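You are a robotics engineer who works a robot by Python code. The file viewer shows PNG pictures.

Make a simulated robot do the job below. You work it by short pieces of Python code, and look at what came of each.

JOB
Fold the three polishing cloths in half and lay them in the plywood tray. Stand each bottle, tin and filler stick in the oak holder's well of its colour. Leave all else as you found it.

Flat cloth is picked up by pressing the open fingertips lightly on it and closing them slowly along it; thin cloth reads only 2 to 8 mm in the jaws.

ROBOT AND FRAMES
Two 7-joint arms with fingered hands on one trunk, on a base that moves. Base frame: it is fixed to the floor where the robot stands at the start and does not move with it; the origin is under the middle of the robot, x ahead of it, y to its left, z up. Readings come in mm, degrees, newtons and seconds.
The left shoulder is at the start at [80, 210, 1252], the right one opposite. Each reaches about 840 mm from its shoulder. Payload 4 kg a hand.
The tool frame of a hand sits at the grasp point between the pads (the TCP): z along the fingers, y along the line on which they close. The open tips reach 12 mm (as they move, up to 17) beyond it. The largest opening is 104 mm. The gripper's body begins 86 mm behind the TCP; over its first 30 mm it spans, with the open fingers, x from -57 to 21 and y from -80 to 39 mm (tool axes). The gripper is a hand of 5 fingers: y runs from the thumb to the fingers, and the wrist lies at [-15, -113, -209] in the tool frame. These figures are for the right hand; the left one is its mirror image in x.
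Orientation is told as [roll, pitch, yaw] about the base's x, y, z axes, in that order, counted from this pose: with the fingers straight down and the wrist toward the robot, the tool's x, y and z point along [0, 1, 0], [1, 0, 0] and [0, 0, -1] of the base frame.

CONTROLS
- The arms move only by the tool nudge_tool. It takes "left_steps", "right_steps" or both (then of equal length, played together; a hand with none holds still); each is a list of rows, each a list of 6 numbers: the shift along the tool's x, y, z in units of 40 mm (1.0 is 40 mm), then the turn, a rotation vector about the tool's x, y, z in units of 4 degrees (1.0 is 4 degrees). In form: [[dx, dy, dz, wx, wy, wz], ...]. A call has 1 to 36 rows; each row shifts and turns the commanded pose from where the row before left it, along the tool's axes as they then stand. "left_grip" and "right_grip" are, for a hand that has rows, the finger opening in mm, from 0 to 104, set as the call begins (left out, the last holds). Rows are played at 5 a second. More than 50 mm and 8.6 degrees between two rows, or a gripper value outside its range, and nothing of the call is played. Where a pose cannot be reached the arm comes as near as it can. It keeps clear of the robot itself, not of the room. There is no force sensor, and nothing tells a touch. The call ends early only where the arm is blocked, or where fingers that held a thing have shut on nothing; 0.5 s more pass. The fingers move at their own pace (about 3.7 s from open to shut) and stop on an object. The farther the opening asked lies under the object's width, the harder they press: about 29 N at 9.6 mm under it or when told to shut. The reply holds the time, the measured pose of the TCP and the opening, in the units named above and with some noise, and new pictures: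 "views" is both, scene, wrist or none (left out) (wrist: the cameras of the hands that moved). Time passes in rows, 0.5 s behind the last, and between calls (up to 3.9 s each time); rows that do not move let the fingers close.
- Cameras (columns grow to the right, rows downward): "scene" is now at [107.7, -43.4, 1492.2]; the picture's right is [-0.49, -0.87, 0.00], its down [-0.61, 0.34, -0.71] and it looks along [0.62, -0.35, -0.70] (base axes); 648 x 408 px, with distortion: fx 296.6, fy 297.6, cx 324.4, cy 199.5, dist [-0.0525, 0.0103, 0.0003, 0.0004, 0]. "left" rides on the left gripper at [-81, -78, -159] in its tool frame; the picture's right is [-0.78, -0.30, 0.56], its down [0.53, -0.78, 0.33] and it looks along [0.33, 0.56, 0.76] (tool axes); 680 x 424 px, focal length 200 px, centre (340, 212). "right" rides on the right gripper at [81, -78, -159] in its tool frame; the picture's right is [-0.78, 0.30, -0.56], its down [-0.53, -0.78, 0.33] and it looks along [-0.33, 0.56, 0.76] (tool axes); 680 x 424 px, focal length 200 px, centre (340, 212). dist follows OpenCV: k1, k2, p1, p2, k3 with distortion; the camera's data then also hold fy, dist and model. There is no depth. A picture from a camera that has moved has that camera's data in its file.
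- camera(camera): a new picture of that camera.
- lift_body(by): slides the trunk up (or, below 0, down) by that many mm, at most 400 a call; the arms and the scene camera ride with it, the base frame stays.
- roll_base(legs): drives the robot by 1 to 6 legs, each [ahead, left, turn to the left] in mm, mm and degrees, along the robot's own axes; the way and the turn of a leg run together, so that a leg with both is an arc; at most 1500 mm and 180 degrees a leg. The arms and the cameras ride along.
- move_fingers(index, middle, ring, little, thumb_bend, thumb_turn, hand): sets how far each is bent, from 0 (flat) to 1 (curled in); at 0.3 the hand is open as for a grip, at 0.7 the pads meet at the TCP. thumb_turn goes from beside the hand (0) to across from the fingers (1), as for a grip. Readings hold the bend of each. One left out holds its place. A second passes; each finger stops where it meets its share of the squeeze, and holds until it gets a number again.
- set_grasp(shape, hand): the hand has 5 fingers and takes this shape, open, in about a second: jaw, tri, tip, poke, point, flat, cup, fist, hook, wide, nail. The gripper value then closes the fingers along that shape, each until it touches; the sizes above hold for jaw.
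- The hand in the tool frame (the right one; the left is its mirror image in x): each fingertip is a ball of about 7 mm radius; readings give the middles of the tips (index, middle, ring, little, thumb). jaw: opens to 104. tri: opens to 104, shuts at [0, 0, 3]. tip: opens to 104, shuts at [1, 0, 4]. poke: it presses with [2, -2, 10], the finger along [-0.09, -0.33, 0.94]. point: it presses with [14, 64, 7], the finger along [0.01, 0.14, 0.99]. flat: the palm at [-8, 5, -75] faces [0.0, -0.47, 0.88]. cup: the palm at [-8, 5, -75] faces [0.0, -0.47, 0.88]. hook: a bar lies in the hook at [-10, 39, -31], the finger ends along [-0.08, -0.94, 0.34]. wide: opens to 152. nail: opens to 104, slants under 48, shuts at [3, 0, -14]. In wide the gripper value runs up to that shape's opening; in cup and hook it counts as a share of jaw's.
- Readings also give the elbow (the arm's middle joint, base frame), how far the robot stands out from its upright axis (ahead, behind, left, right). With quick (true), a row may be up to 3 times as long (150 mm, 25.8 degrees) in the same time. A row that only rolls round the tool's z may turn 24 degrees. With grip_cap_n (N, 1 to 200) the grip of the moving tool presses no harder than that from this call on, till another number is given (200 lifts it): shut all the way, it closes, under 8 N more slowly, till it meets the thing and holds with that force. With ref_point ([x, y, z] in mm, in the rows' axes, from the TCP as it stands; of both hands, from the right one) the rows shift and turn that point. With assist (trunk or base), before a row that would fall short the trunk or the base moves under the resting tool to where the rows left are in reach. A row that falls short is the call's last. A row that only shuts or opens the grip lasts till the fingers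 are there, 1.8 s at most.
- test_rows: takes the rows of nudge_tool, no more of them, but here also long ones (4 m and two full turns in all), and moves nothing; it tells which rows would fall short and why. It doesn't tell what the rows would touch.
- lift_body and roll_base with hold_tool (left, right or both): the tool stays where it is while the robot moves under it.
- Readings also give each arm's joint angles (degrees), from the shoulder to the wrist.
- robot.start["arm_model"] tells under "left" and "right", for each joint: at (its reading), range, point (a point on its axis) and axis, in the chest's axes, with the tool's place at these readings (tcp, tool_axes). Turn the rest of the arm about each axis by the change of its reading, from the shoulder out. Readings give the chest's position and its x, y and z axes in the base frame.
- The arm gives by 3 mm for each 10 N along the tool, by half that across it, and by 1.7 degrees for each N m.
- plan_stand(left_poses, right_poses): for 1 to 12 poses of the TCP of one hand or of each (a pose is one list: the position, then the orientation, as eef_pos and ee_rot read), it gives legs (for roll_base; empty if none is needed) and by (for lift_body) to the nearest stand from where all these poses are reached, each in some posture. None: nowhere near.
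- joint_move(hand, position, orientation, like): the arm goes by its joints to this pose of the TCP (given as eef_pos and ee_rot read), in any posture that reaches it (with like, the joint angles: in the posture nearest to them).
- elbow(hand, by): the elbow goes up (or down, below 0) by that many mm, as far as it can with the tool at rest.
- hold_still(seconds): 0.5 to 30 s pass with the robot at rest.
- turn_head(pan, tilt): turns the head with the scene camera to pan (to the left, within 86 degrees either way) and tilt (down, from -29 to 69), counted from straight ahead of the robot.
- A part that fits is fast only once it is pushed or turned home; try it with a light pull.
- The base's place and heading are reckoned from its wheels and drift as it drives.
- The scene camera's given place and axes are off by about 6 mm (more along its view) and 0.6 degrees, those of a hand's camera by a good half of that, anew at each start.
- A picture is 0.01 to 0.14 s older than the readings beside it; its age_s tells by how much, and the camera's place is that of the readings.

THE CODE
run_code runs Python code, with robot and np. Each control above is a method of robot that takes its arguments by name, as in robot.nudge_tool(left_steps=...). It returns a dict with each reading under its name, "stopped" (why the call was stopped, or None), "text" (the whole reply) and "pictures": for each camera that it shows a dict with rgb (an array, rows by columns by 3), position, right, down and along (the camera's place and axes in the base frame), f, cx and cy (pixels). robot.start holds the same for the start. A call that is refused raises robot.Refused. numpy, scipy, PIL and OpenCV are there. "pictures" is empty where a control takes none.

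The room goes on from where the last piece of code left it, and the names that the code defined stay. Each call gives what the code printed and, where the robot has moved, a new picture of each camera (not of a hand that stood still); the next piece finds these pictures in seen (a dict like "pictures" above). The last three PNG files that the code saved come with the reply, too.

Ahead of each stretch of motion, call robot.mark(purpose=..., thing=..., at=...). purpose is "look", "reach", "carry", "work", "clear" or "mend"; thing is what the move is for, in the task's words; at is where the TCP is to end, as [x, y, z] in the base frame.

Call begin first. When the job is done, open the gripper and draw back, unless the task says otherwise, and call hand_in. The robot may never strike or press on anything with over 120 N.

Request:
begin()

```text
The code runs in /workdir/runs/start0.
t: 0.0
left_eef_pos: [497.8, 1.7, 985.5]
left_ee_rot: [0.1, 0.0, 0.0]
left_grip_width: 103.7
left_shape: jaw
left_bend: [0.3, 0.3, 0.3, 0.3, 0.3, 0.97]
left_fingertips: [[-6.1, 57.8, 2.3], [10.2, 59.4, 4.0], [27.8, 60.4, -0.2], [43.4, 56.8, -19.5], [-0.2, -59.0, 2.0]]
left_joint angles: [-27.9, 32.2, -6.0, 98.2, -16.6, -98.0, 26.7]
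left_elbow: [207.0, 145.0, 987.0]
right_eef_pos: [298.5, -392.9, 978.3]
right_ee_rot: [0.1, 0.1, 0.1]
right_grip_width: 103.7
right_shape: jaw
right_bend: [0.3, 0.3, 0.3, 0.3, 0.3, 0.97]
right_fingertips: [[5.7, 57.7, 2.5], [-11.2, 59.2, 4.1], [-27.7, 59.1, -0.3], [-43.6, 56.5, -19.3], [0.1, -59.3, 2.3]]
right_joint angles: [100.0, 13.7, -41.0, 127.1, 42.3, -108.5, -33.7]
right_elbow: [57.0, -263.0, 957.0]
trunk travel left (down, up): [-627.0, 213.0]
robot x, y, heading: [3.8, 1.1, -0.1]
stands out: [570.0, 270.0, 300.0, 460.0]
chest position: [2.2, -1.2, 1251.5]
chest axes: [[1.0, 0.0, -0.0017], [0.0, 1.0, 0.001], [0.0017, -0.001, 1.0]]
head pan, tilt: [-29.1, 44.3]
at 0 s; pictures: scene, right, left
```

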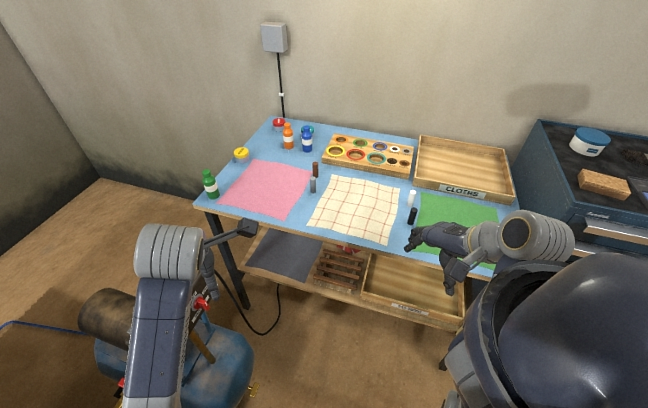

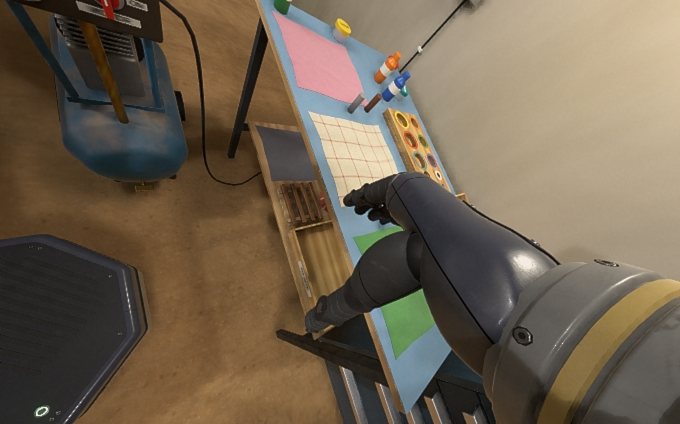

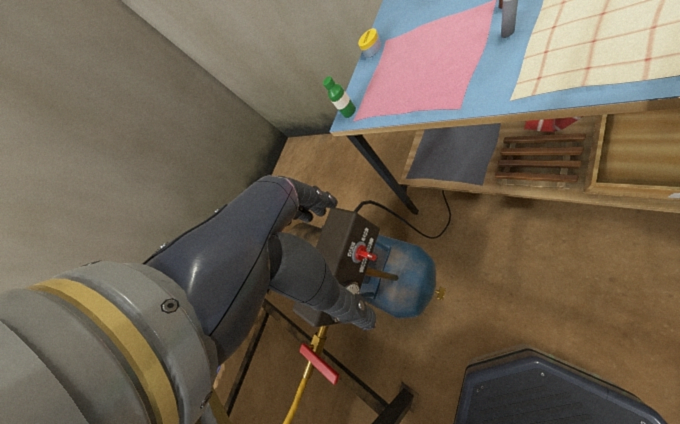

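```python
import numpy as np, cv2, os, json
from PIL import Image
print(os.getcwd(), os.listdir('.'))
S=robot.start
print(S.keys())
for k,p in S['pictures'].items():
    print(k,{a:(b if a!='rgb' else b.shape) for a,b in p.items()})
print(S['arm_model'])
def save(img,name,scale=1,box=None):
    im=Image.fromarray(img)
    if box: im=im.crop(box)
    if scale!=1: im=im.resize((int(im.width*scale),int(im.height*scale)),Image.LANCZOS)
    im.save(name)
save(S['pictures']['scene']['rgb'],'a.png',4,(180,100,540,340))
save(S['pictures']['right']['rgb'],'b.png',4,(240,0,500,260))
save(S['pictures']['left']['rgb'],'c.png',3,(300,0,680,240))
```

```text
/workdir/runs/start0 ['now.json', '.link', '.new', '.mark', '.shown', 'printed.txt', 'pics']
dict_keys(['stopped', 'text', 't', 'left_eef_pos', 'left_ee_rot', 'left_grip_width', 'left_shape', 'left_bend', 'left_fingertips', 'left_joint angles', 'left_elbow', 'right_eef_pos', 'right_ee_rot', 'right_grip_width', 'right_shape', 'right_bend', 'right_fingertips', 'right_joint angles', 'right_elbow', 'trunk travel left (down, up)', 'robot x, y, heading', 'stands out', 'chest position', 'chest axes', 'head pan, tilt', 'pictures', 'arm_model'])
scene {'position': array([ 107.7,  -43.4, 1492.2]), 'right': array([-0.4869, -0.8735,  0.    ]), 'down': array([-0.6115,  0.3409, -0.7141]), 'along': array([ 0.6237, -0.3477, -0.7001]), 'f': 296.6, 'cx': 324.4, 'cy': 199.5, 'fy': 297.6, 'dist': array([-0.0525,  0.0103,  0.0003,  0.0004,  0.    ]), 'model': 'radial', 'age_s': 0.017, 'rgb': (408, 648, 3)}
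right {'position': array([ 220.5, -311.9, 1137.3]), 'right': array([ 0.2966, -0.7763,  0.5562]), 'down': array([-0.7775, -0.5345, -0.3315]), 'along': array([ 0.5546, -0.3341, -0.7621]), 'f': 199.7, 'cx': 340.0, 'cy': 212.0, 'age_s': 0.043, 'rgb': (424, 680, 3)}
left {'position': array([ 419.1,  -78.8, 1144.7]), 'right': array([-0.2984, -0.7754, -0.5565]), 'down': array([-0.7762,  0.5365, -0.3314]), 'along': array([ 0.5555,  0.333 , -0.7619]), 'f': 199.7, 'cx': 340.0, 'cy': 212.0, 'age_s': 0.024, 'rgb': (424, 680, 3)}
{'left': {'at': [-27.89, 32.15, -5.95, 98.18, -16.6, -98.01, 26.7], 'range': [[-107.0, 107.0], [-66.0, 124.0], [-147.0, 147.0], [2.0, 147.0], [-164.0, 164.0], [-115.0, 115.0], [-172.0, 172.0]], 'point': [[77.7, 211.3, 70.0], [77.8, 211.2, 0.0], [120.3, 188.8, -76.1], [205.5, 146.0, -264.3], [253.7, 109.7, -187.0], [380.3, 19.0, -55.3], [422.6, 18.9, -111.0]], 'axis': [[-0.0017, 0.001, 1.0], [-0.4678, -0.8838, 0.0001], [-0.4718, 0.2498, 0.8456], [-0.5428, -0.838, -0.0553], [-0.6206, 0.4446, -0.6459], [-0.3585, -0.8935, -0.2706], [-0.6042, 0.0011, 0.7969]], 'slides': [False, False, False, False, False, False, False], 'tcp': [494.4, 3.7, -264.1], 'tool_axes': [[0.0004, 1.0, -0.001], [1.0, -0.0004, 0.0029], [0.0029, -0.001, -1.0]]}, 'right': {'at': [100.02, 13.67, -41.03, 127.14, 42.34, -108.54, -33.73], 'range': [[-107.0, 107.0], [-66.0, 124.0], [-147.0, 147.0], [2.0, 147.0], [-164.0, 164.0], [-115.0, 115.0], [-172.0, 172.0]], 'point': [[77.7, -208.7, 70.4], [77.8, -208.8, 0.4], [74.3, -229.8, -87.0], [55.6, -262.1, -294.6], [92.0, -298.7, -211.2], [181.1, -405.9, -62.3], [223.4, -405.9, -118.1]], 'axis': [[0.0017, -0.001, -1.0], [-0.9847, 0.1741, -0.0019], [-0.0394, -0.2336, -0.9715], [-0.8541, -0.4967, 0.1541], [0.4372, -0.5253, 0.73], [-0.4417, -0.8325, -0.3345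], [0.6038, 0.0, -0.7971]], 'slides': [False, False, False, False, False, False, False], 'tcp': [295.1, -391.0, -271.3], 'tool_axes': [[-0.0011, 1.0, -0.0008], [1.0, 0.0011, 0.0025], [0.0025, -0.0008, -1.0]]}}
at 0 s; pictures: a.png, b.png, c.png
```

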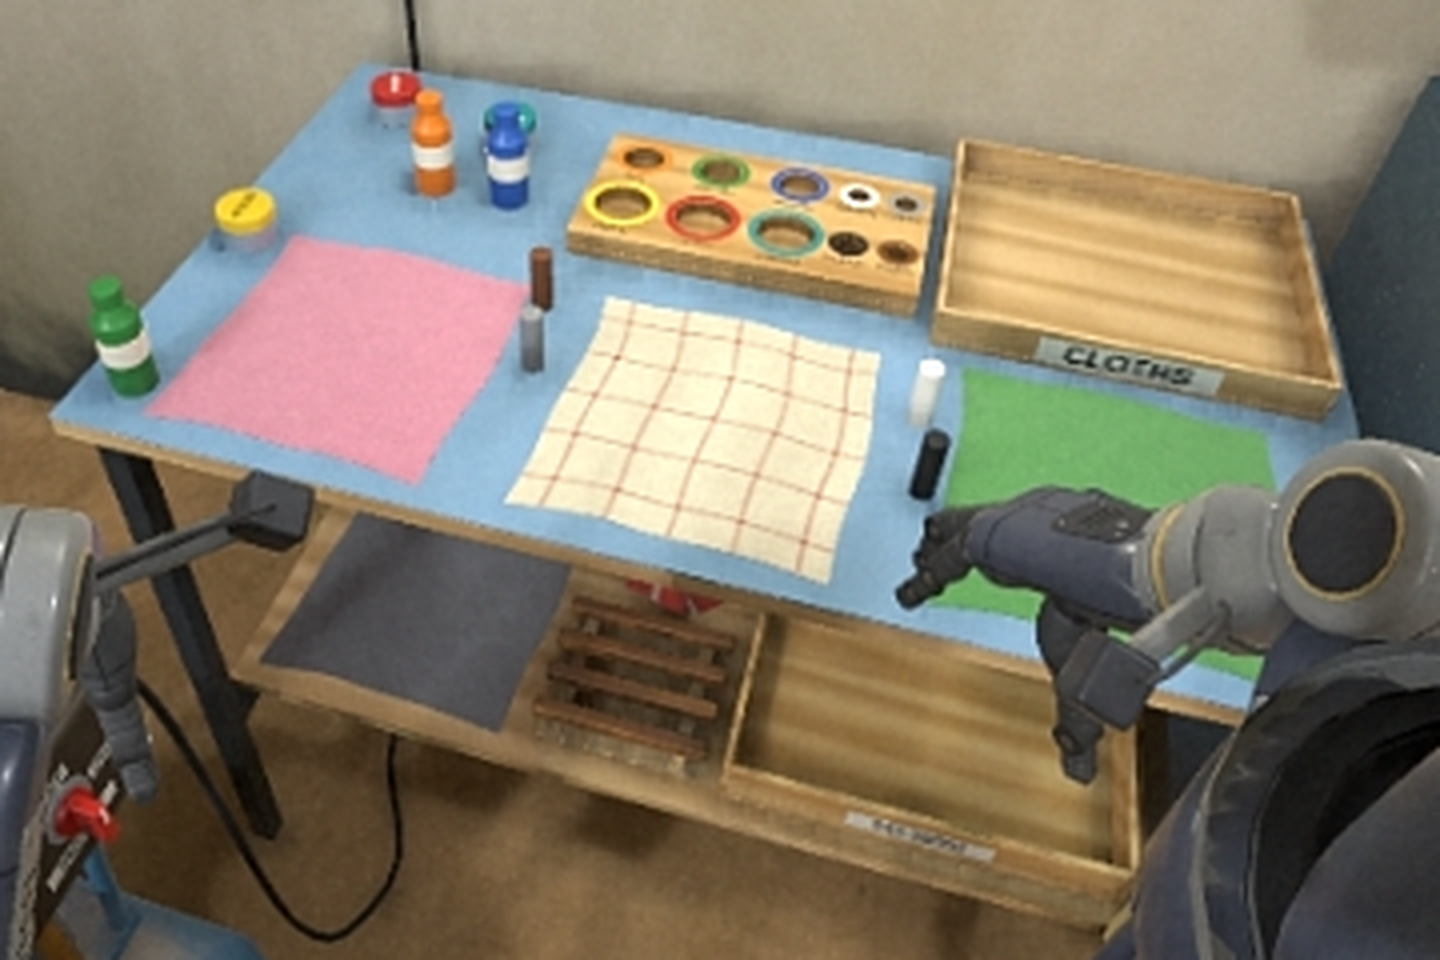

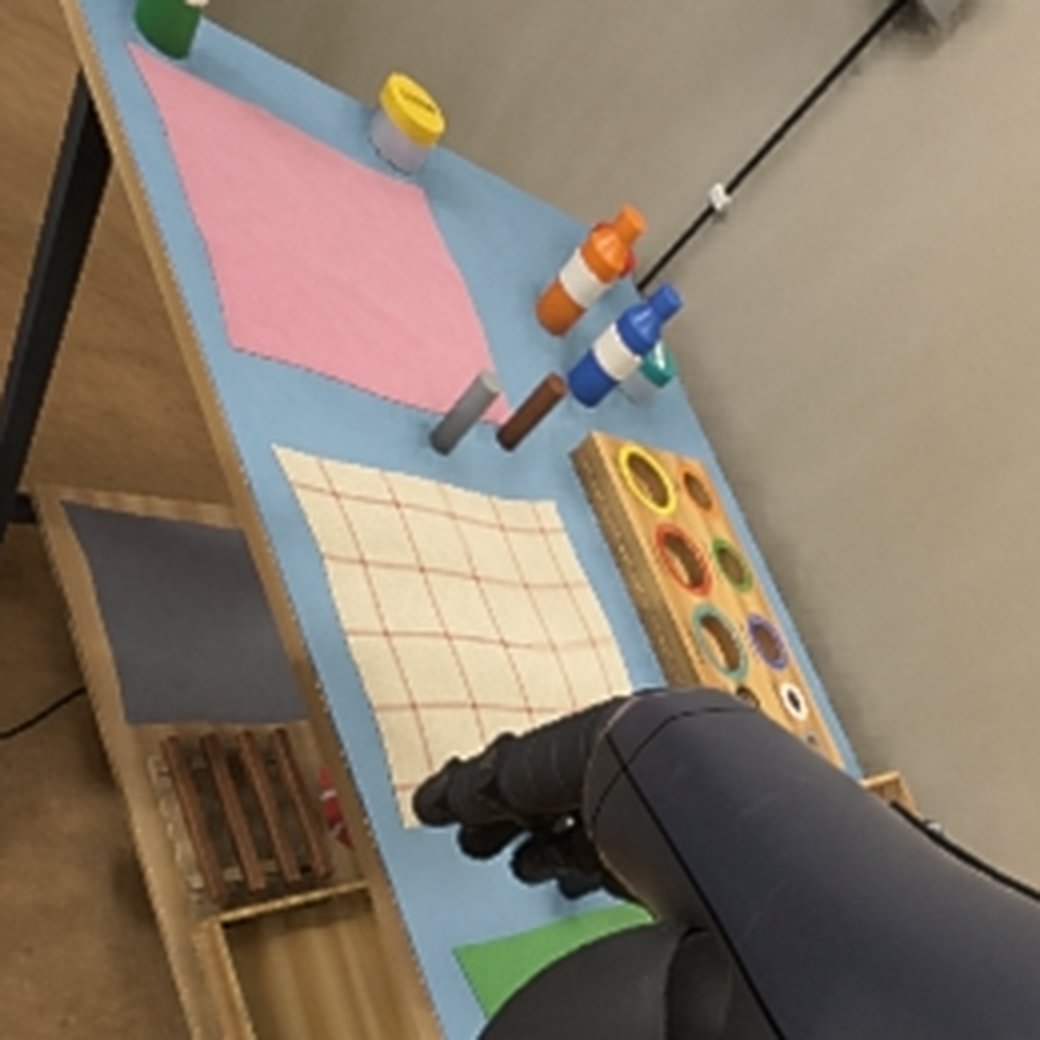

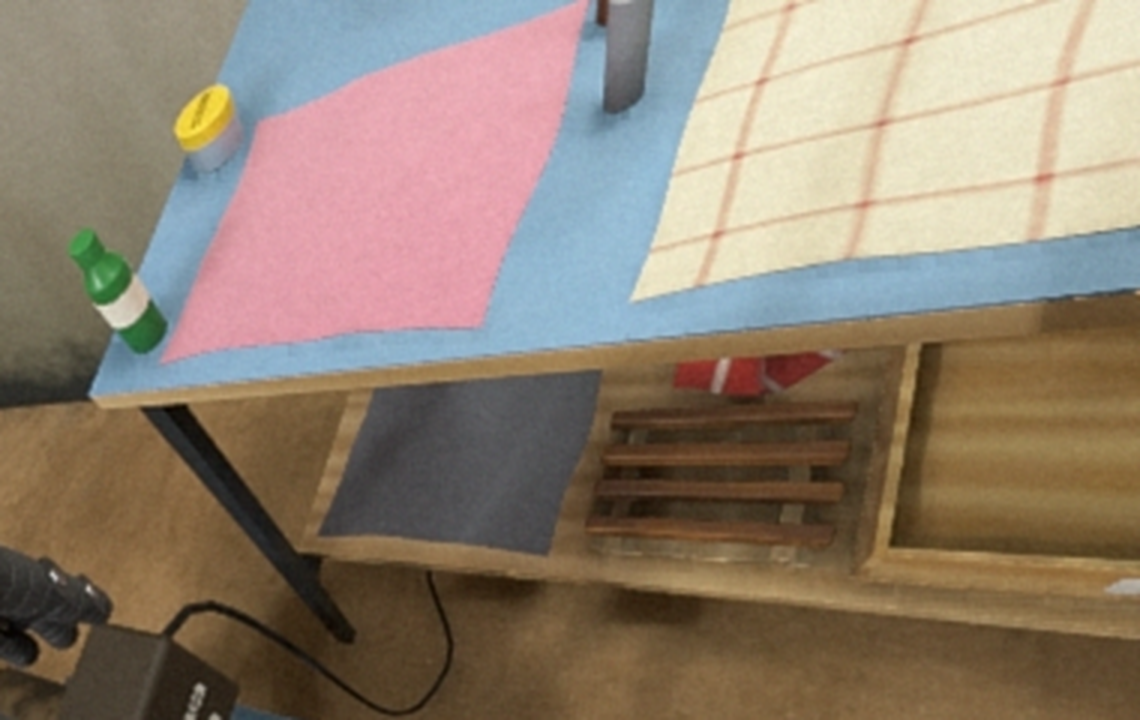

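```python
from scipy.spatial.transform import Rotation as Rot
def camK(p):
    K=np.array([[p['f'],0,p['cx']],[0,p.get('fy',p['f']),p['cy']],[0,0,1.]])
    d=np.array(p.get('dist',np.zeros(5)),float)
    R=np.array([p['right'],p['down'],p['along']],float)
    u,s,vt=np.linalg.svd(R); R=u@vt
    return K,d,R,np.array(p['position'],float)
def ray(p,uv):
    K,d,R,c=camK(p)
    n=cv2.undistortPointsIter(np.array([[uv]],float),K,d,None,None,(3,50,1e-9))[0,0]
    v=R.T@np.array([n[0],n[1],1.]); return c,v/np.linalg.norm(v)
def onz(p,uv,z):
    c,v=ray(p,uv); return c+v*(z-c[2])/v[2]
def proj(p,X):
    K,d,R,c=camK(p); X=np.atleast_2d(np.array(X,float))
    Y=(X-c)@R.T
    uv,_=cv2.projectPoints(Y,np.zeros(3),np.zeros(3),K,d); return uv[:,0,:]
def tri(obs):
    A=np.zeros((3,3));b=np.zeros(3);rs=[]
    for p,uv in obs:
        c,v=ray(p,uv);M=np.eye(3)-np.outer(v,v);A+=M;b+=M@c;rs.append((c,M))
    X=np.linalg.solve(A,b); return X,[round(float(np.linalg.norm(M@(X-c))),1) for c,M in rs]
np.set_printoptions(precision=1,suppress=True,linewidth=160)
P0=S['pictures']
sa=lambda x,y:(180+(x+.5)/4-.5,100+(y+.5)/4-.5)
sb=lambda x,y:(240+(x+.5)/4-.5,(y+.5)/4-.5)
sc=lambda x,y:(300+(x+.5)/3-.5,(y+.5)/3-.5)
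pts={'pinkNL':[sa(145,412),sb(128,42),sc(162,362)],
'pinkNR':[sa(418,485),sb(232,346),sc(484,326)],
'pinkFL':[sa(292,237),sb(422,187),sc(259,121)],
'chkNL':[sa(506,502),sb(272,444),sc(632,301)],
'chkFL':[sa(606,297),sb(555,502),None],
'chkNR':[sa(829,582),sb(404,826),None],
'tabNL':[sa(52,416),None,sc(91,397)],
'greentop':[sa(105,285),None,sc(84,240)],
'yellowtop':[sa(246,204),sb(413,102),sc(203,113)],
'orangetop':[sa(429,96),sb(632,217),None],
'bluetop':[sa(506,108),sb(670,295),None],
'greytop':[sa(531,313),sb(490,381),None],
'browntop':[sa(541,253),sb(557,384),None],
'wy':[sa(622,203),sb(647,479),None],
'wr':[sa(703,218),sb(683,560),None],
'wt':[sa(786,233),sb(719,641),None],
'wo':[sa(644,158),sb(696,490),None],
'wg':[sa(720,171),sb(732,565),None],
'wb':[sa(800,185),sb(768,642),None],
'ww':[sa(859,195),sb(794,702),None],
}
for k,v in pts.items():
    print(k,*tri([(P0[c],u) for c,u in zip(['scene','right','left'],v) if u]))
```

```text
pinkNL [873.8 -63.1 812.6] [1.6, 0.8, 2.0]
pinkNR [ 698.7 -229.6  808.9] [2.8, 1.3, 1.7]
pinkFL [1045.4 -248.9  813.3] [4.0, 2.1, 4.2]
chkNL [ 653.  -281.3  807.1] [3.7, 1.6, 2.4]
chkFL [ 814.2 -466.7  816.1] [2.6, 2.6]
chkNR [ 466.7 -447.4  814.8] [2.6, 2.6]
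tabNL [890.6   4.  824.2] [1.4, 1.4]
greentop [912.5 -68.4 914.7] [1.1, 1.1]
yellowtop [1059.  -212.3  849.6] [4.7, 2.0, 3.6]
orangetop [1043.2 -401.8  916.4] [2.0, 2.0]
bluetop [ 991.1 -457.3  915.2] [1.0, 1.0]
greytop [ 767.3 -367.1  871.4] [0.9, 0.9]
browntop [ 832.9 -411.   871.8] [1.0, 1.0]
wy [ 896.6 -529.8  843.2] [0.4, 0.4]
wr [ 839.3 -583.5  843.5] [0.8, 0.8]
wt [ 778.7 -632.7  847.4] [0.1, 0.1]
wo [ 949.6 -585.5  844.3] [0.6, 0.6]
wg [ 895.  -639.9  844.4] [0.7, 0.7]
wb [ 833.9 -690.2  847.9] [0.6, 0.6]
ww [ 796.  -732.   845.5] [0.6, 0.6]
at 0 s; pictures: none, as the robot has not moved
```

```python
def ortho(p,z,org,ang,ur,vr,s=1.0,grid=50):
    # u: depth along heading ang, v: to the left. picture: up = u, left = v
    a=np.radians(ang); eu=np.array([np.cos(a),np.sin(a),0]); ev=np.array([-np.sin(a),np.cos(a),0])
    us=np.arange(ur[1],ur[0],-1/s); vs=np.arange(vr[1],vr[0],-1/s)
    U,V=np.meshgrid(us,vs,indexing='ij')
    X=np.array([org[0],org[1],z])+U[...,None]*eu+V[...,None]*ev
    K,d,R,c=camK(p); Y=(X-c)@R.T
    x=Y[...,0]/Y[...,2]; y=Y[...,1]/Y[...,2]; r2=x*x+y*y
    k=1+d[0]*r2+d[1]*r2*r2
    xd=x*k+2*d[2]*x*y+d[3]*(r2+2*x*x); yd=y*k+d[2]*(r2+2*y*y)+2*d[3]*x*y
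    mx=(K[0,0]*xd+K[0,2]).astype(np.float32); my=(K[1,1]*yd+K[1,2]).astype(np.float32)
    mx[Y[...,2]<1]=-10
    im=cv2.remap(p['rgb'],mx,my,cv2.INTER_CUBIC).copy()
    if grid:
        ov=im.copy()
        for u in range(int(np.ceil(ur[0]/grid))*grid,int(ur[1])+1,grid):
            r=int(round((ur[1]-u)*s)); cv2.line(ov,(0,r),(im.shape[1],r),(0,0,0),1)
        for v in range(int(np.ceil(vr[0]/grid))*grid,int(vr[1])+1,grid):
            q=int(round((vr[1]-v)*s)); cv2.line(ov,(q,0),(q,im.shape[0]),(0,0,0),1)
        im=cv2.addWeighted(ov,.25,im,.75,0)
        for u in range(int(np.ceil(ur[0]/grid))*grid,int(ur[1])+1,grid):
            r=int(round((ur[1]-u)*s)); cv2.putText(im,str(u),(2,r-2),0,.4,(255,255,0),1)
        for v in range(int(np.ceil(vr[0]/grid))*grid,int(vr[1])+1,grid):
            q=int(round((vr[1]-v)*s)); cv2.putText(im,str(v),(q+2,12),0,.4,(255,255,0),1)
    return im
e1=onz(P0['scene'],sa(52,416),810); e2=onz(P0['scene'],sa(1245,712),810)
print(e1,e2,np.degrees(np.arctan2(*(e1-e2)[1::-1]))-90)
save(ortho(P0['scene'],810,(0,0),-47,(400,1400),(-700,900),1.0,100),'a.png')
save(ortho(P0['scene'],0,(0,0),0,(-200,1500),(-1200,1000),0.6,100),'b.png')
save(ortho(P0['left'],0,(0,0),0,(-200,1500),(-1200,1000),0.6,100),'c.png')
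```

```text
[908.8   4.  810. ] [ 246.9 -622.2  810. ] -46.58980849094951
at 0 s; pictures: a.png, b.png, c.png
```

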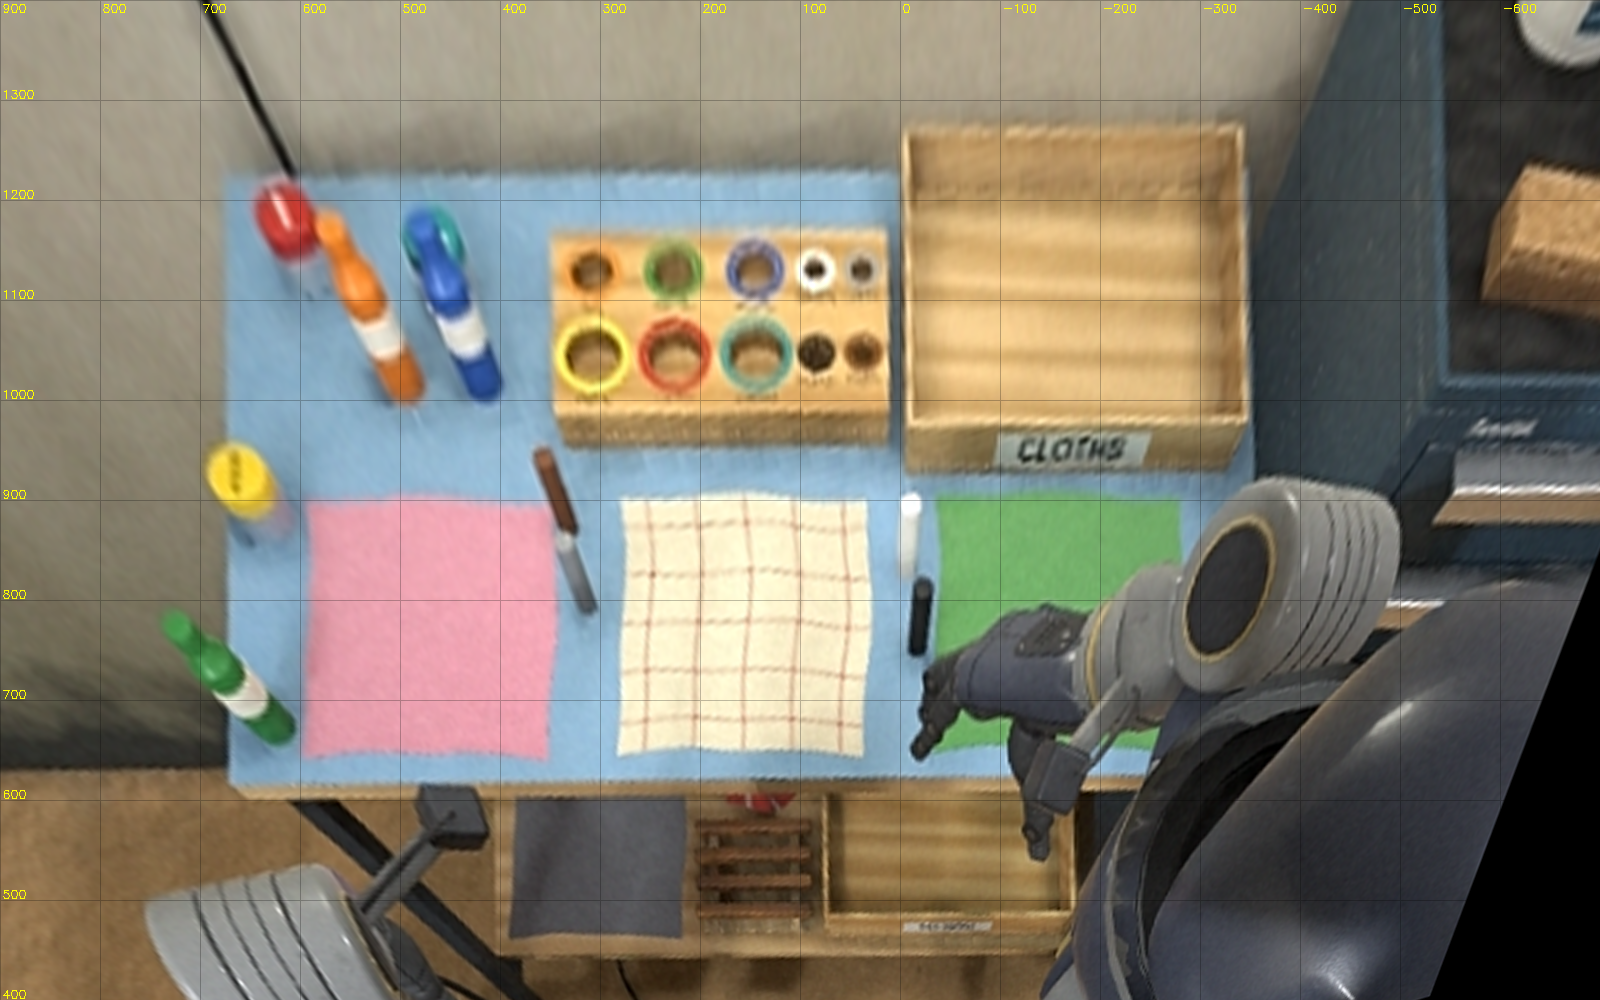

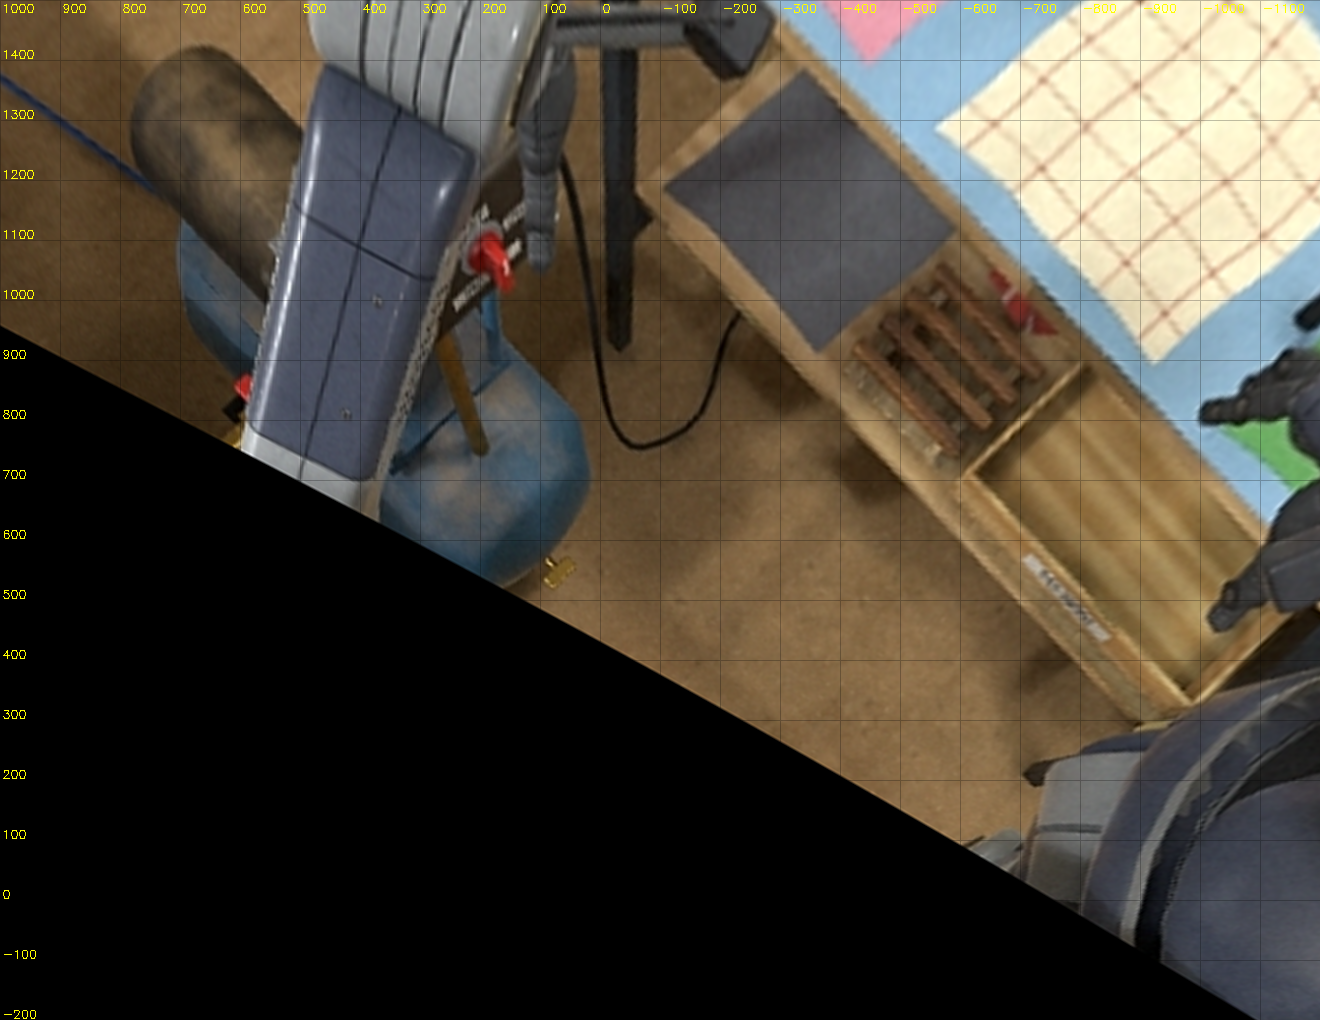

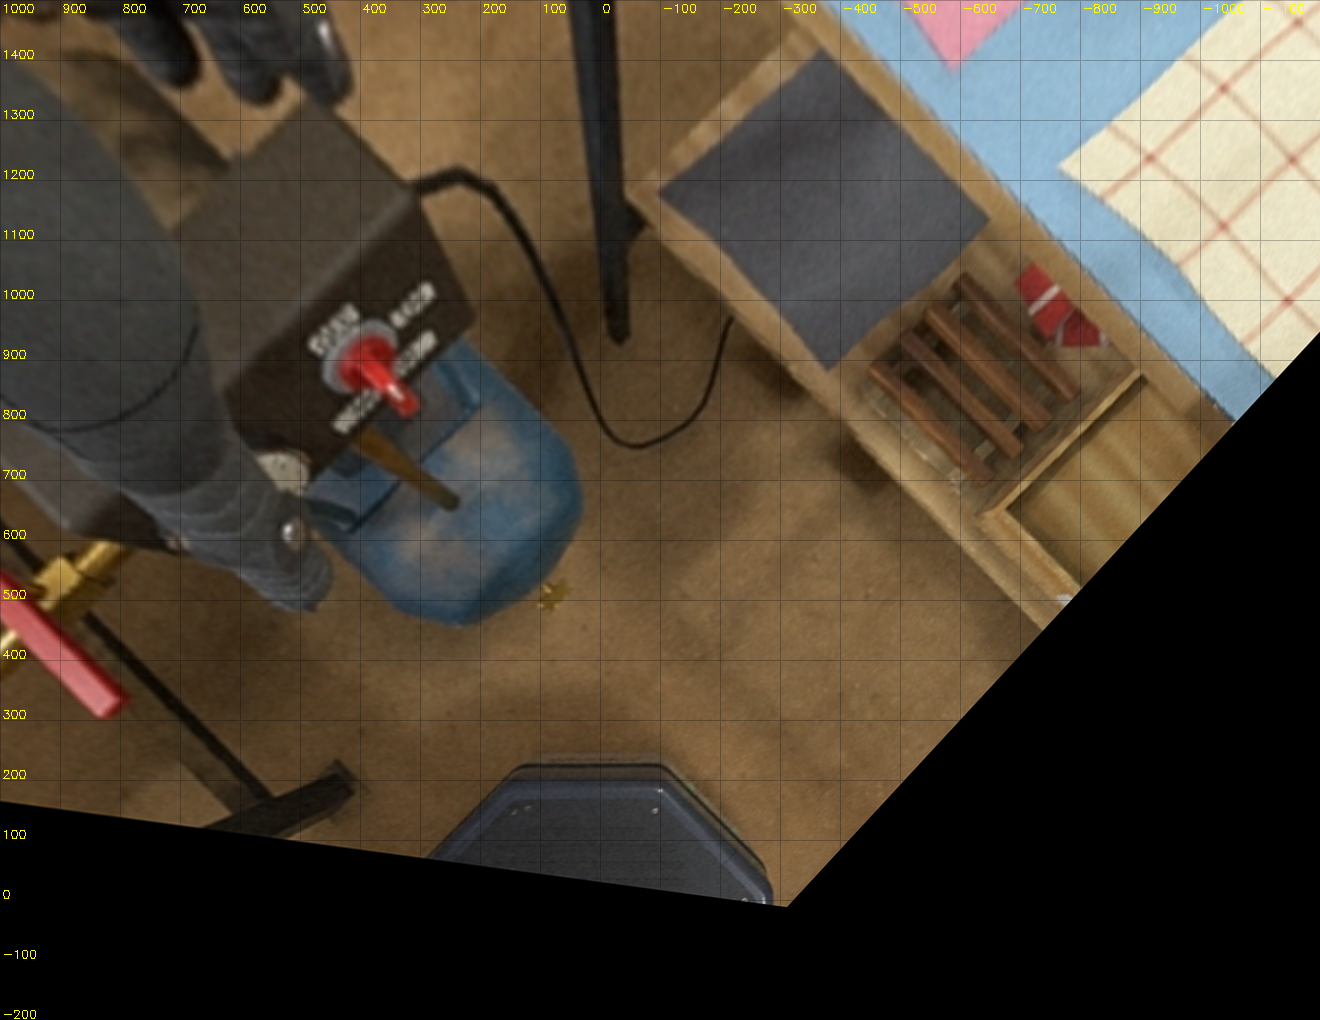

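```python
save(P0['right']['rgb'],'a.png',3,(0,0,330,424))
save(P0['left']['rgb'],'b.png',3,(200,170,680,424))
save(P0['scene']['rgb'],'c.png',4,(0,220,320,408))
```

```text
at 0 s; pictures: a.png, b.png, c.png
```

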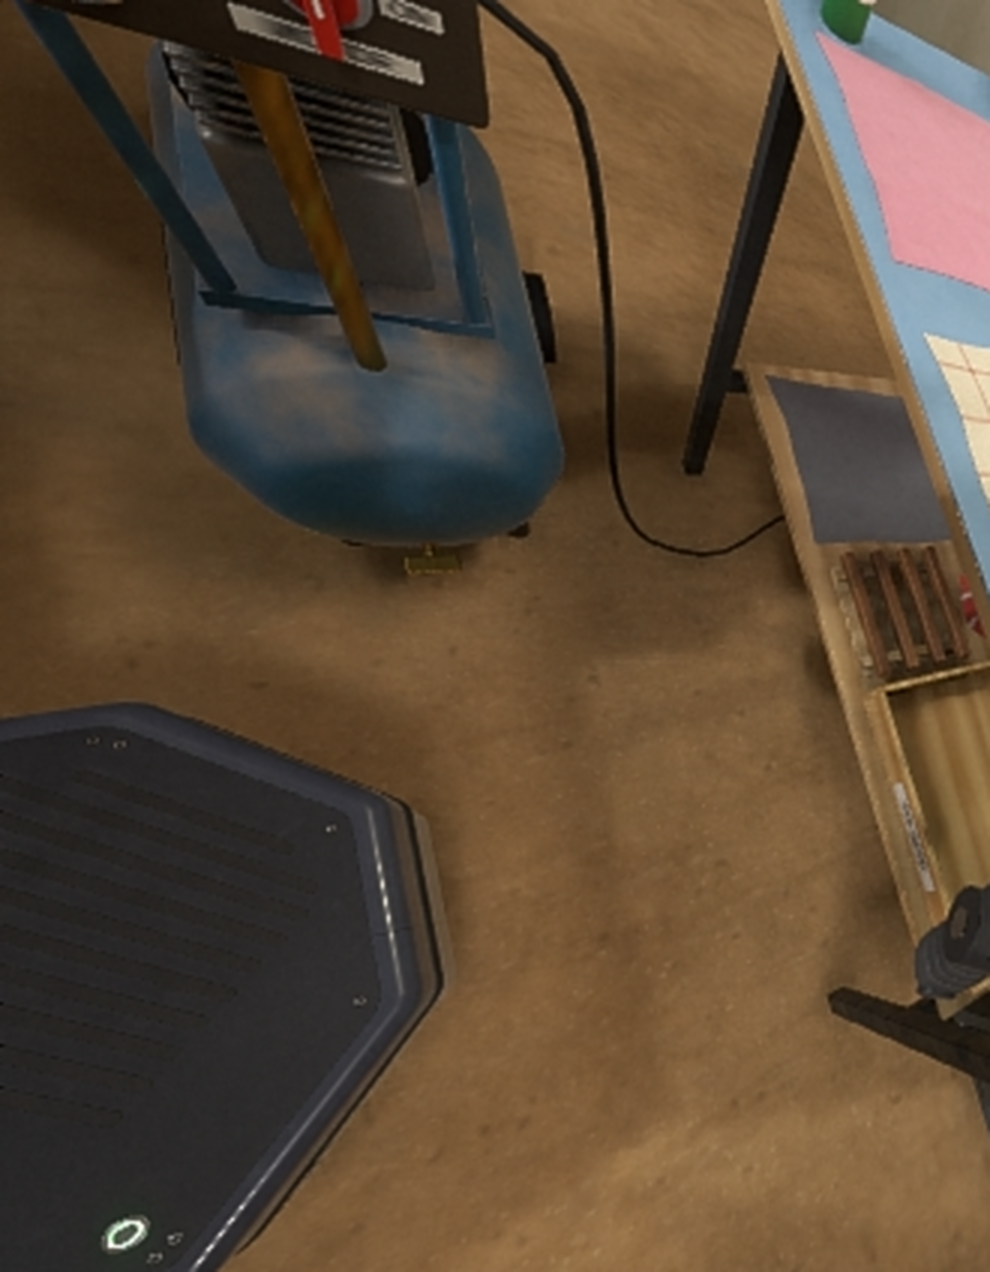

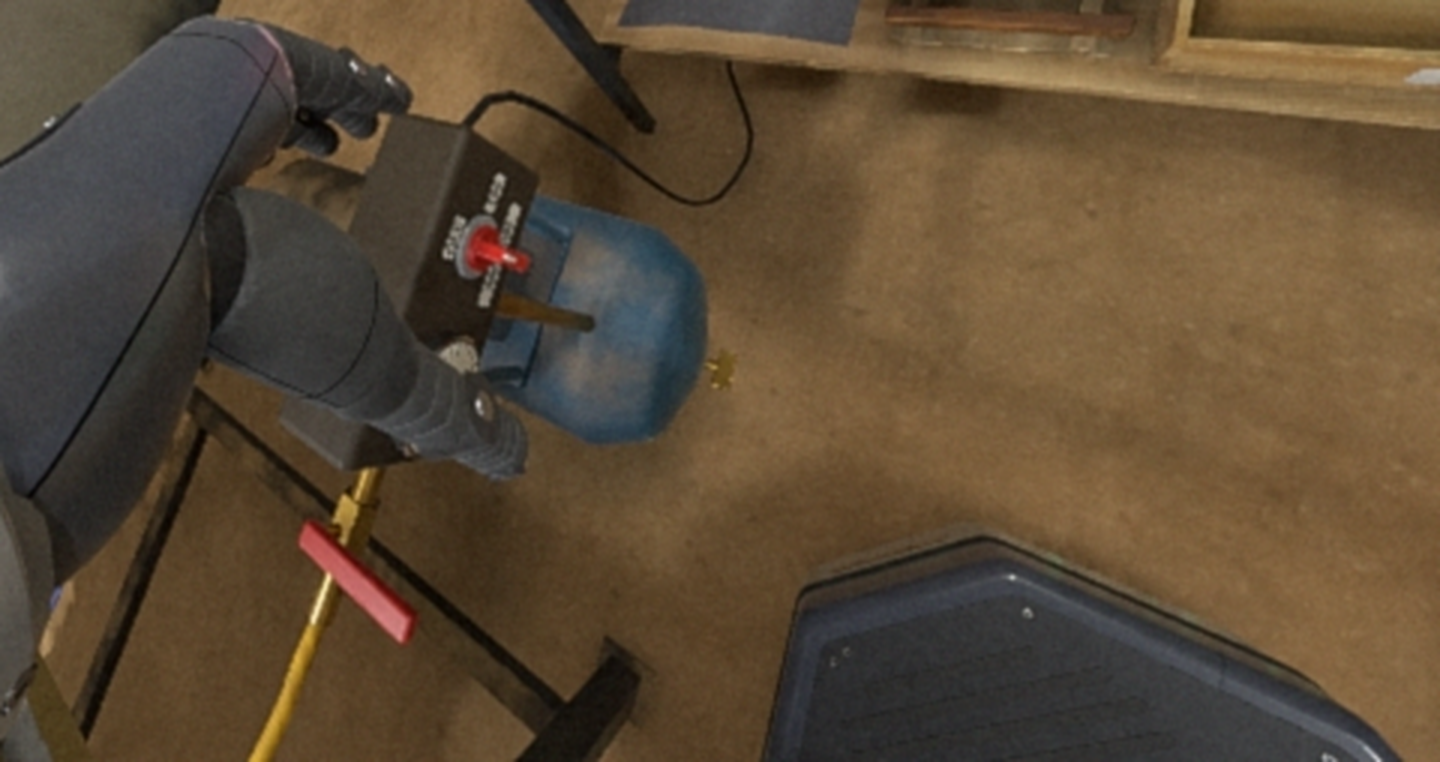

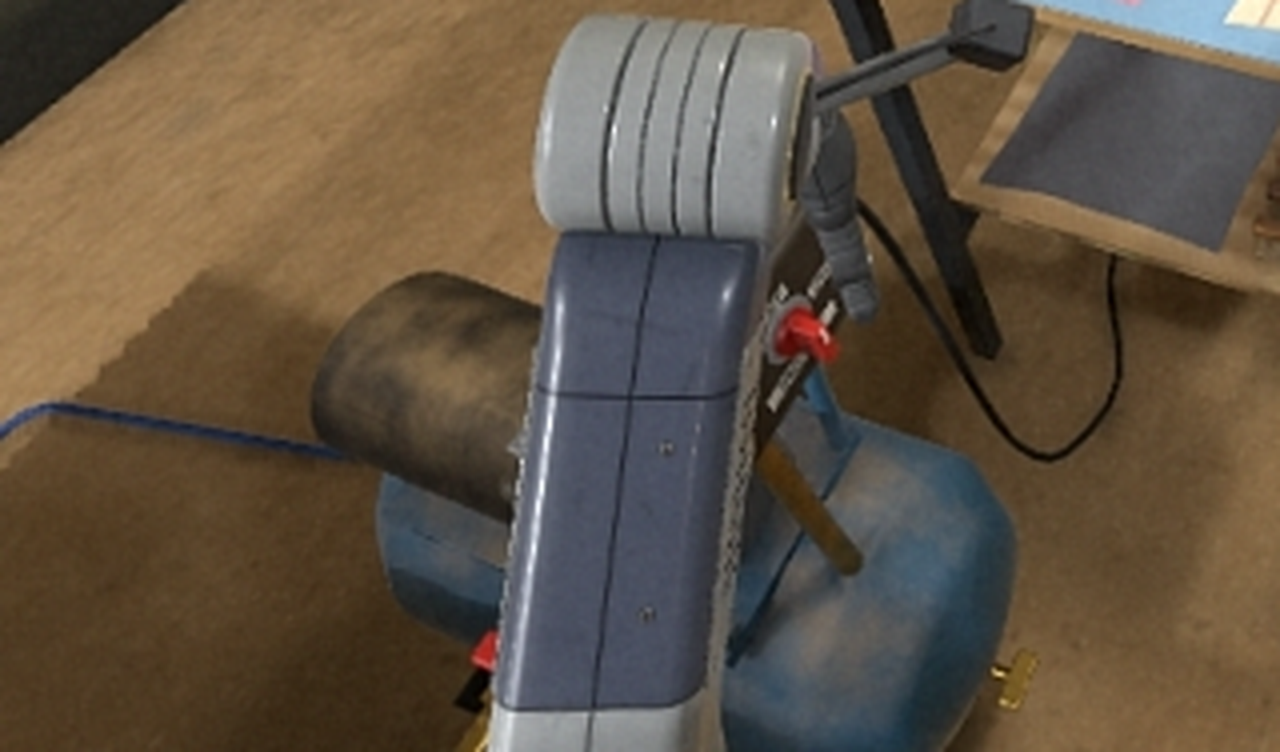

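```python
ra=lambda x,y:((x+.5)/3-.5,(y+.5)/3-.5)
lb=lambda x,y:(200+(x+.5)/3-.5,170+(y+.5)/3-.5)
s4=lambda x,y:((x+.5)/4-.5,220+(y+.5)/4-.5)
ANG=-46.6
def T2B(u,v,z=None):
    a=np.radians(ANG); x=u*np.cos(a)-v*np.sin(a); y=u*np.sin(a)+v*np.cos(a)
    return np.array([x,y] if z is None else [x,y,z])
def B2T(p):
    a=np.radians(ANG); return np.array([p[0]*np.cos(a)+p[1]*np.sin(a),-p[0]*np.sin(a)+p[1]*np.cos(a),*p[2:]])
pts={'drain':[s4(1018,680),ra(432,566),lb(724,370)],
'pipe':[s4(851,570),ra(374,366),lb(590,323)],
'knobtip':[s4(828,352),ra(331,52),lb(522,264)],
'boxcorner':[None,ra(488,126),lb(538,180)],
'basecornerL':[None,ra(143,703),lb(800,592)],
'basecornerR':[None,ra(410,803),lb(985,536)],
'basecornerR2':[None,ra(442,992),lb(1315,690)],
'screw':[None,ra(331,828),lb(1027,611)],
'legL':[s4(988,355),ra(694,470),lb(647,130)],
'cable':[s4(1045,459),ra(690,553),lb(697,202)],
'shelfNL':[s4(953,196),ra(747,368),lb(600,42)],
}
for k,v in pts.items():
    X,e=tri([(P0[c],u) for c,u in zip(['scene','right','left'],v) if u]);print(k,X,B2T(X),e)
print(B2T(onz(P0['right'],ra(836,998),0)))
for z in (700,800,850): print(z,B2T(onz(P0['left'],lb(408,632),z)))
print(B2T(onz(P0['left'],lb(640,670),0)))
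```

```text
drain [488.9  53.  190.1] [297.4 391.7 190.1] [1.0, 4.3, 4.5]
pipe [572.3 132.5 410.3] [296.9 506.8 410.3] [2.2, 2.7, 4.6]
knobtip [550.   52.8 773. ] [339.6 435.9 773. ] [1.6, 1.4, 1.8]
boxcorner [615.7  25.6 733. ] [404.5 464.9 733. ] [0.7, 0.7]
basecornerL [249.7 103.4 219.4] [ 96.5 252.5 219.4] [12.4, 12.4]
basecornerR [248.2 -97.4 144.7] [241.3 113.4 144.7] [2.7, 2.7]
basecornerR2 [  93.2 -246.4  144.6] [ 243.1 -101.6  144.6] [0.8, 0.8]
screw [204.2 -85.6 247.2] [202.5  89.6 247.2] [5.5, 5.5]
legL [943.2 -27.5 -23.8] [668.1 666.4 -23.8] [6.3, 3.7, 2.7]
cable [ 862.1  -51.5 -233.3] [ 629.7  591.  -233.3] [5.4, 42.7, 37.9]
shelfNL [978.5 -56.  283.9] [713.  672.4 283.9] [3.2, 2.2, 3.7]
[ 677.9 -345.1    0. ]
700 [ 66.  459.5 700. ]
800 [128.8 412.5 800. ]
850 [160.2 389.  850. ]
[-166.6  414.4    0. ]
at 0 s; pictures: none, as the robot has not moved
```

```python
from scipy.optimize import least_squares
AM=S['arm_model']
R0=np.array([[0,1,0],[1,0,0],[0,0,-1.]]).T
def RPY(r,p,y): return Rot.from_euler('xyz',[r,p,y],degrees=True).as_matrix()@R0
def toRPY(R): return Rot.from_matrix(R@R0.T).as_euler('xyz',degrees=True)
def Rz(a): return Rot.from_euler('z',a,degrees=True).as_matrix()
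def rod(a,t):
    K=np.array([[0,-a[2],a[1]],[a[2],0,-a[0]],[-a[1],a[0],0]]); return np.eye(3)+np.sin(t)*K+(1-np.cos(t))*K@K
AMn={h:dict(at=np.array(m['at']),pt=np.array(m['point']),ax=np.array(m['axis'])/np.linalg.norm(m['axis'],axis=1)[:,None],tcp=np.array(m['tcp']),R=np.array(m['tool_axes']).T,rg=np.array(m['range'])) for h,m in AM.items()}
def fk(h,q,full=False):
    m=AMn[h]; R=np.eye(3); t=np.zeros(3); P=[];A=[]
    for i in range(7):
        P.append(R@m['pt'][i]+t);A.append(R@m['ax'][i])
        Ri=rod(m['ax'][i],np.radians(q[i]-m['at'][i])); t=t+R@(m['pt'][i]-Ri@m['pt'][i]); R=R@Ri
    if full: return R@m['tcp']+t,R@m['R'],np.array(P),np.array(A)
    return R@m['tcp']+t,R@m['R']
def ik(h,p,R,q0,n=60,mid=0.02):
    m=AMn[h]; q=np.array(q0,float); lo=m['rg'][:,0]+2; hi=m['rg'][:,1]-2
    for it in range(n):
        pp,RR,P,A=fk(h,q,True)
        e=np.r_[p-pp,200*Rot.from_matrix(R@RR.T).as_rotvec()]
        J=np.vstack([np.cross(A,pp-P).T,200*A.T])
        w=np.ones(7)
        for k in range(3):
            Jw=J*w; Ji=Jw.T@np.linalg.inv(Jw@Jw.T+100*np.eye(6))
            g=-((q-(lo+hi)/2)/((hi-lo)/2))**5*mid*(it<n-10)*5
            dq=np.degrees(w*(Ji@e+(np.eye(7)-Ji@Jw)@g))
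            bad=((q+dq>hi)&(dq>0)&(q>=hi-1e-6))|((q+dq<lo)&(dq<0)&(q<=lo+1e-6))
            if not bad.any(): break
            w[bad]=0
        dq*=min(1,15/max(1e-9,abs(dq).max())); q=np.clip(q+dq,lo,hi)
    pp,RR,P,A=fk(h,q,True)
    return q,np.linalg.norm(p-pp),np.degrees(Rot.from_matrix(R@RR.T).magnitude()),P[3]
def chk(h,stand,zc,uvz,rpy,q0=None):
    # stand: (u,v,heading rel. table); rpy rel. table
    Rb=Rz(stand[2]); p=Rb.T@(np.array(uvz,float)-np.array([stand[0],stand[1],zc])); R=Rb.T@RPY(*rpy)
    q,e,a,el=ik(h,p,R,q0 if q0 is not None else ([0,20,0,100,0,-100,0]))
    return q,round(e,1),round(a,1),Rb@el+np.array([stand[0],stand[1],zc])
for h in('left','right'): print(h,fk(h,AMn[h]['at'],True)[2][5])
for st in [(380,70,0),(380,70,20),(380,70,35),(340,70,30)]:
  for zc in (1252,):
    print(st,zc)
    for z in (820,1020):
        print('  L',*chk('left',st,zc,(772,552,z),(0,0,-10)))
        print('  R',*chk('right',st,zc,(772,392,z),(0,0,10),[50,20,0,100,0,-100,0]))
for st in [(380,-120,0),(380,-60,0)]:
  for zc in (1252,):
    print(st,zc)
    for t in [(772,157,820),(772,157,1020),(772,-159,820),(772,-159,1020),(1120,-165,830),(1120,-165,1020)]:
        print('  L',t,*chk('left',st,zc,np.add(t,(0,80,0)),(0,0,-10)))
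        print('  R',t,*chk('right',st,zc,np.add(t,(0,-80,0)),(0,0,10),[50,20,0,100,0,-100,0]))
```

```text
left [380.3  19.  -55.3]
right [ 181.1 -405.9  -62.3]
(380, 70, 0) 1252
  L [ 41.6  19.   19.4  81.1  28.4 -86.1 -69.4] 0.0 0.0 [522.6 329.1 962.3]
  R [-58.1  60.7 -53.8  21.8   9.  -63.6  80.2] 0.0 0.0 [ 607.    69.6 1095.3]
  L [  75.8   41.1  -26.7   96.8   51.2 -104.1  -35.1] 0.0 0.0 [ 494.4  461.2 1013.9]
  R [-60.2  65.9 -19.3  45.6 -14.2 -91.2  58.7] 0.0 0.0 [ 596.1   88.6 1112.6]
(380, 70, 20) 1252
  L [ 23.   25.3   4.5  71.8  29.3 -77.  -59. ] 0.0 0.0 [463.2 369.  972.4]
  R [-33.3  46.  -47.2  49.9  -4.7 -79.1  82.5] 0.0 0.0 [ 660.1   57.  1034.5]
  L [  35.2   43.8  -13.5   87.4   39.  -101.5  -35.4] 0.0 0.0 [ 487.8  456.6 1022. ]
  R [ -52.9   53.7   -0.4   67.   -32.6 -100.2   51.4] 0.0 0.0 [ 592.6  120.1 1058.8]
(380, 70, 35) 1252
  L [  8.2  34.6  -3.5  58.2  31.5 -69.9 -54.9] 0.0 0.0 [434.5 394.1 994. ]
  R [-18.5  33.6 -39.4  66.2 -15.6 -86.   79.4] 0.0 0.0 [665.2  59.  994.1]
  L [ 15.   50.6 -14.4  74.5  37.7 -94.4 -35. ] 0.0 0.0 [ 460.5  459.1 1047. ]
  R [ -48.7   46.3   10.9   82.   -42.4 -104.3   45.2] 0.0 0.0 [ 582.6  146.2 1031.1]
(340, 70, 30) 1252
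  L [ 10.1  37.4  -1.6  53.9  30.2 -67.9 -54.3] 0.0 0.0 [ 429.2  399.3 1001.7]
  R [-20.8  39.5 -39.4  57.4 -11.9 -79.9  76.4] 0.0 0.0 [ 635.1   58.7 1011.3]
  L [ 15.4  52.3 -10.7  70.6  34.4 -93.1 -35.8] 0.0 0.0 [ 457.7  454.8 1053.2]
  R [ -32.9   50.9  -12.9   73.8  -23.1 -104.4   53. ] 0.0 0.0 [ 616.4  122.2 1048.1]
(380, -120, 0) 1252
  L (772, 157, 820) [ 23.5   0.4  18.  100.6  28.6 -77.7 -51.9] 0.0 0.0 [445.5  78.7 951.8]
  R (772, 157, 820) [-29.   39.5 -59.   66.7  -2.4 -78.4  74.8] 0.0 0.0 [ 626.3 -255.5 1014.5]
  L (772, 157, 1020) [  69.9   30.3  -33.7  118.1   44.  -106.9  -18.5] 0.0 0.0 [495.  223.3 984.4]
  R (772, 157, 1020) [ -48.    47.4  -20.1   82.5  -15.3 -104.9   47.9] 0.0 0.0 [ 602.4 -179.2 1035.4]
  L (772, -159, 820) [-17.6  -5.2 -14.8 105.4 -15.6 -66.2  23.8] 0.0 0.0 [415.8 109.8 954.8]
  R (772, -159, 820) [ 21.8 -14.2 -30.2 110.7  -4.8 -61.5  -3.8] 0.0 0.0 [ 370.7 -304.9  965.7]
  L (772, -159, 1020) [ -28.5   22.7   -5.6  123.9  -13.2 -111.8   15.6] 0.0 0.0 [545.   46.  967.8]
  R (772, -159, 1020) [  17.1   22.   -35.7  130.7    6.7 -111.9   15.3] 0.0 0.0 [ 547.8 -368.9  968.4]
  L (1120, -165, 830) [-14.2  67.   -5.2   4.   -0.2 -32.8   8.1] 7.0 1.5 [ 718.7   27.1 1116.9]
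  R (1120, -165, 830) [ -3.3  64.6 -21.6   9.3  23.5 -36.5  -5.1] 0.0 0.0 [ 720.9 -321.2 1107.2]
  L (1120, -165, 1020) [-13.1  73.3  -5.1  28.7   1.2 -65.2   6. ] 0.0 0.0 [ 732.7   28.9 1147.3]
  R (1120, -165, 1020) [  1.5  70.1 -21.2  37.3  19.6 -68.1   1.6] 0.0 0.0 [ 733.3 -343.4 1133. ]
(380, -60, 0) 1252
  L (772, 157, 820) [ 15.4  -6.8  13.7 106.7  24.9 -71.3 -40.5] 0.0 0.0 [406.8 131.9 956.3]
  R (772, 157, 820) [-15.8  29.6 -61.1  79.8  -8.  -79.5  67.5] 0.0 0.0 [ 597.6 -247.9  987.1]
  L (772, 157, 1020) [  59.8   25.3  -33.3  125.6   35.9 -109.   -11.6] 0.0 0.0 [505.6 254.  973.5]
  R (772, 157, 1020) [ -44.2   39.8  -16.9   95.6  -17.4 -108.2   40.4] 0.0 0.0 [ 589.5 -149.5 1009.9]
  L (772, -159, 820) [-25.1   2.5 -19.2  98.7 -20.3 -70.6  36.1] 0.0 0.0 [456.  159.3 951.4]
  R (772, -159, 820) [ 27.  -14.6 -20.8 111.8   6.6 -63.  -19.6] 0.0 0.0 [ 371.6 -232.8  966.7]
  L (772, -159, 1020) [ -39.2   27.4   -5.3  115.9  -18.7 -110.7   22.7] 0.0 0.0 [552.9  76.3 976.8]
  R (772, -159, 1020) [  31.3   20.3  -32.9  132.2   15.8 -111.     4.4] 0.0 0.0 [ 528.  -324.2  965.4]
  L (1120, -165, 830) [-19.7  66.9  -7.6   4.   -4.4 -31.3  18.3] 18.1 3.7 [ 711.5   63.1 1116.7]
  R (1120, -165, 830) [  3.1  63.3 -18.9  11.7  26.5 -38.2 -14.4] 0.0 0.0 [ 716.8 -289.5 1101.1]
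  L (1120, -165, 1020) [-19.1  80.   -6.9  15.5  -0.9 -59.2  12.7] 0.0 0.0 [ 734.6   57.8 1180.8]
  R (1120, -165, 1020) [  7.3  69.4 -19.3  38.3  22.  -68.9  -5.2] 0.0 0.0 [ 728.9 -310.4 1129.4]
at 0 s; pictures: none, as the robot has not moved
```

```python
r=robot.plan_stand(left_poses=[[*T2B(772,552,820),0,0,ANG-10]],right_poses=[[*T2B(772,392,820),0,0,ANG+10]])
print(r)
r=robot.plan_stand(left_poses=[[*T2B(1100,-85,830),0,0,ANG-10]],right_poses=[[*T2B(1100,-245,830),0,0,ANG+10]])
print(r)
r=robot.test_rows(left_steps=[[0,1,0,0,0,0]])
print(r)
```

```text
{'stopped': None, 'text': 'legs: [[375.0, -300.0, 0.0]]\nby: 0.0', 'legs': [[375.0, -300.0, 0.0]], 'by': 0.0, 'pictures': {}}
{'stopped': None, 'text': 'legs: [[375.0, -450.0, 0.0], [0.0, 0.0, -30.0]]\nby: -100.0', 'legs': [[375.0, -450.0, 0.0], [0.0, 0.0, -30.0]], 'by': -100.0, 'pictures': {}}
{'stopped': None, 'text': 'every row is in reach\nleft fingertips at the last pose, as now bent (base frame): [[595.0, -3.0, 983.0], [596.0, 14.0, 982.0], [597.0, 31.0, 986.0], [594.0, 46.0, 1005.0], [478.0, 3.0, 984.0]]', 'every row is in reach': '', 'left fingertips at the last pose, as now bent (base frame)': [[595.0, -3.0, 983.0], [596.0, 14.0, 982.0], [597.0, 31.0, 986.0], [594.0, 46.0, 1005.0], [478.0, 3.0, 984.0]], 'pictures': {}}
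at 0 s; pictures: scene
```

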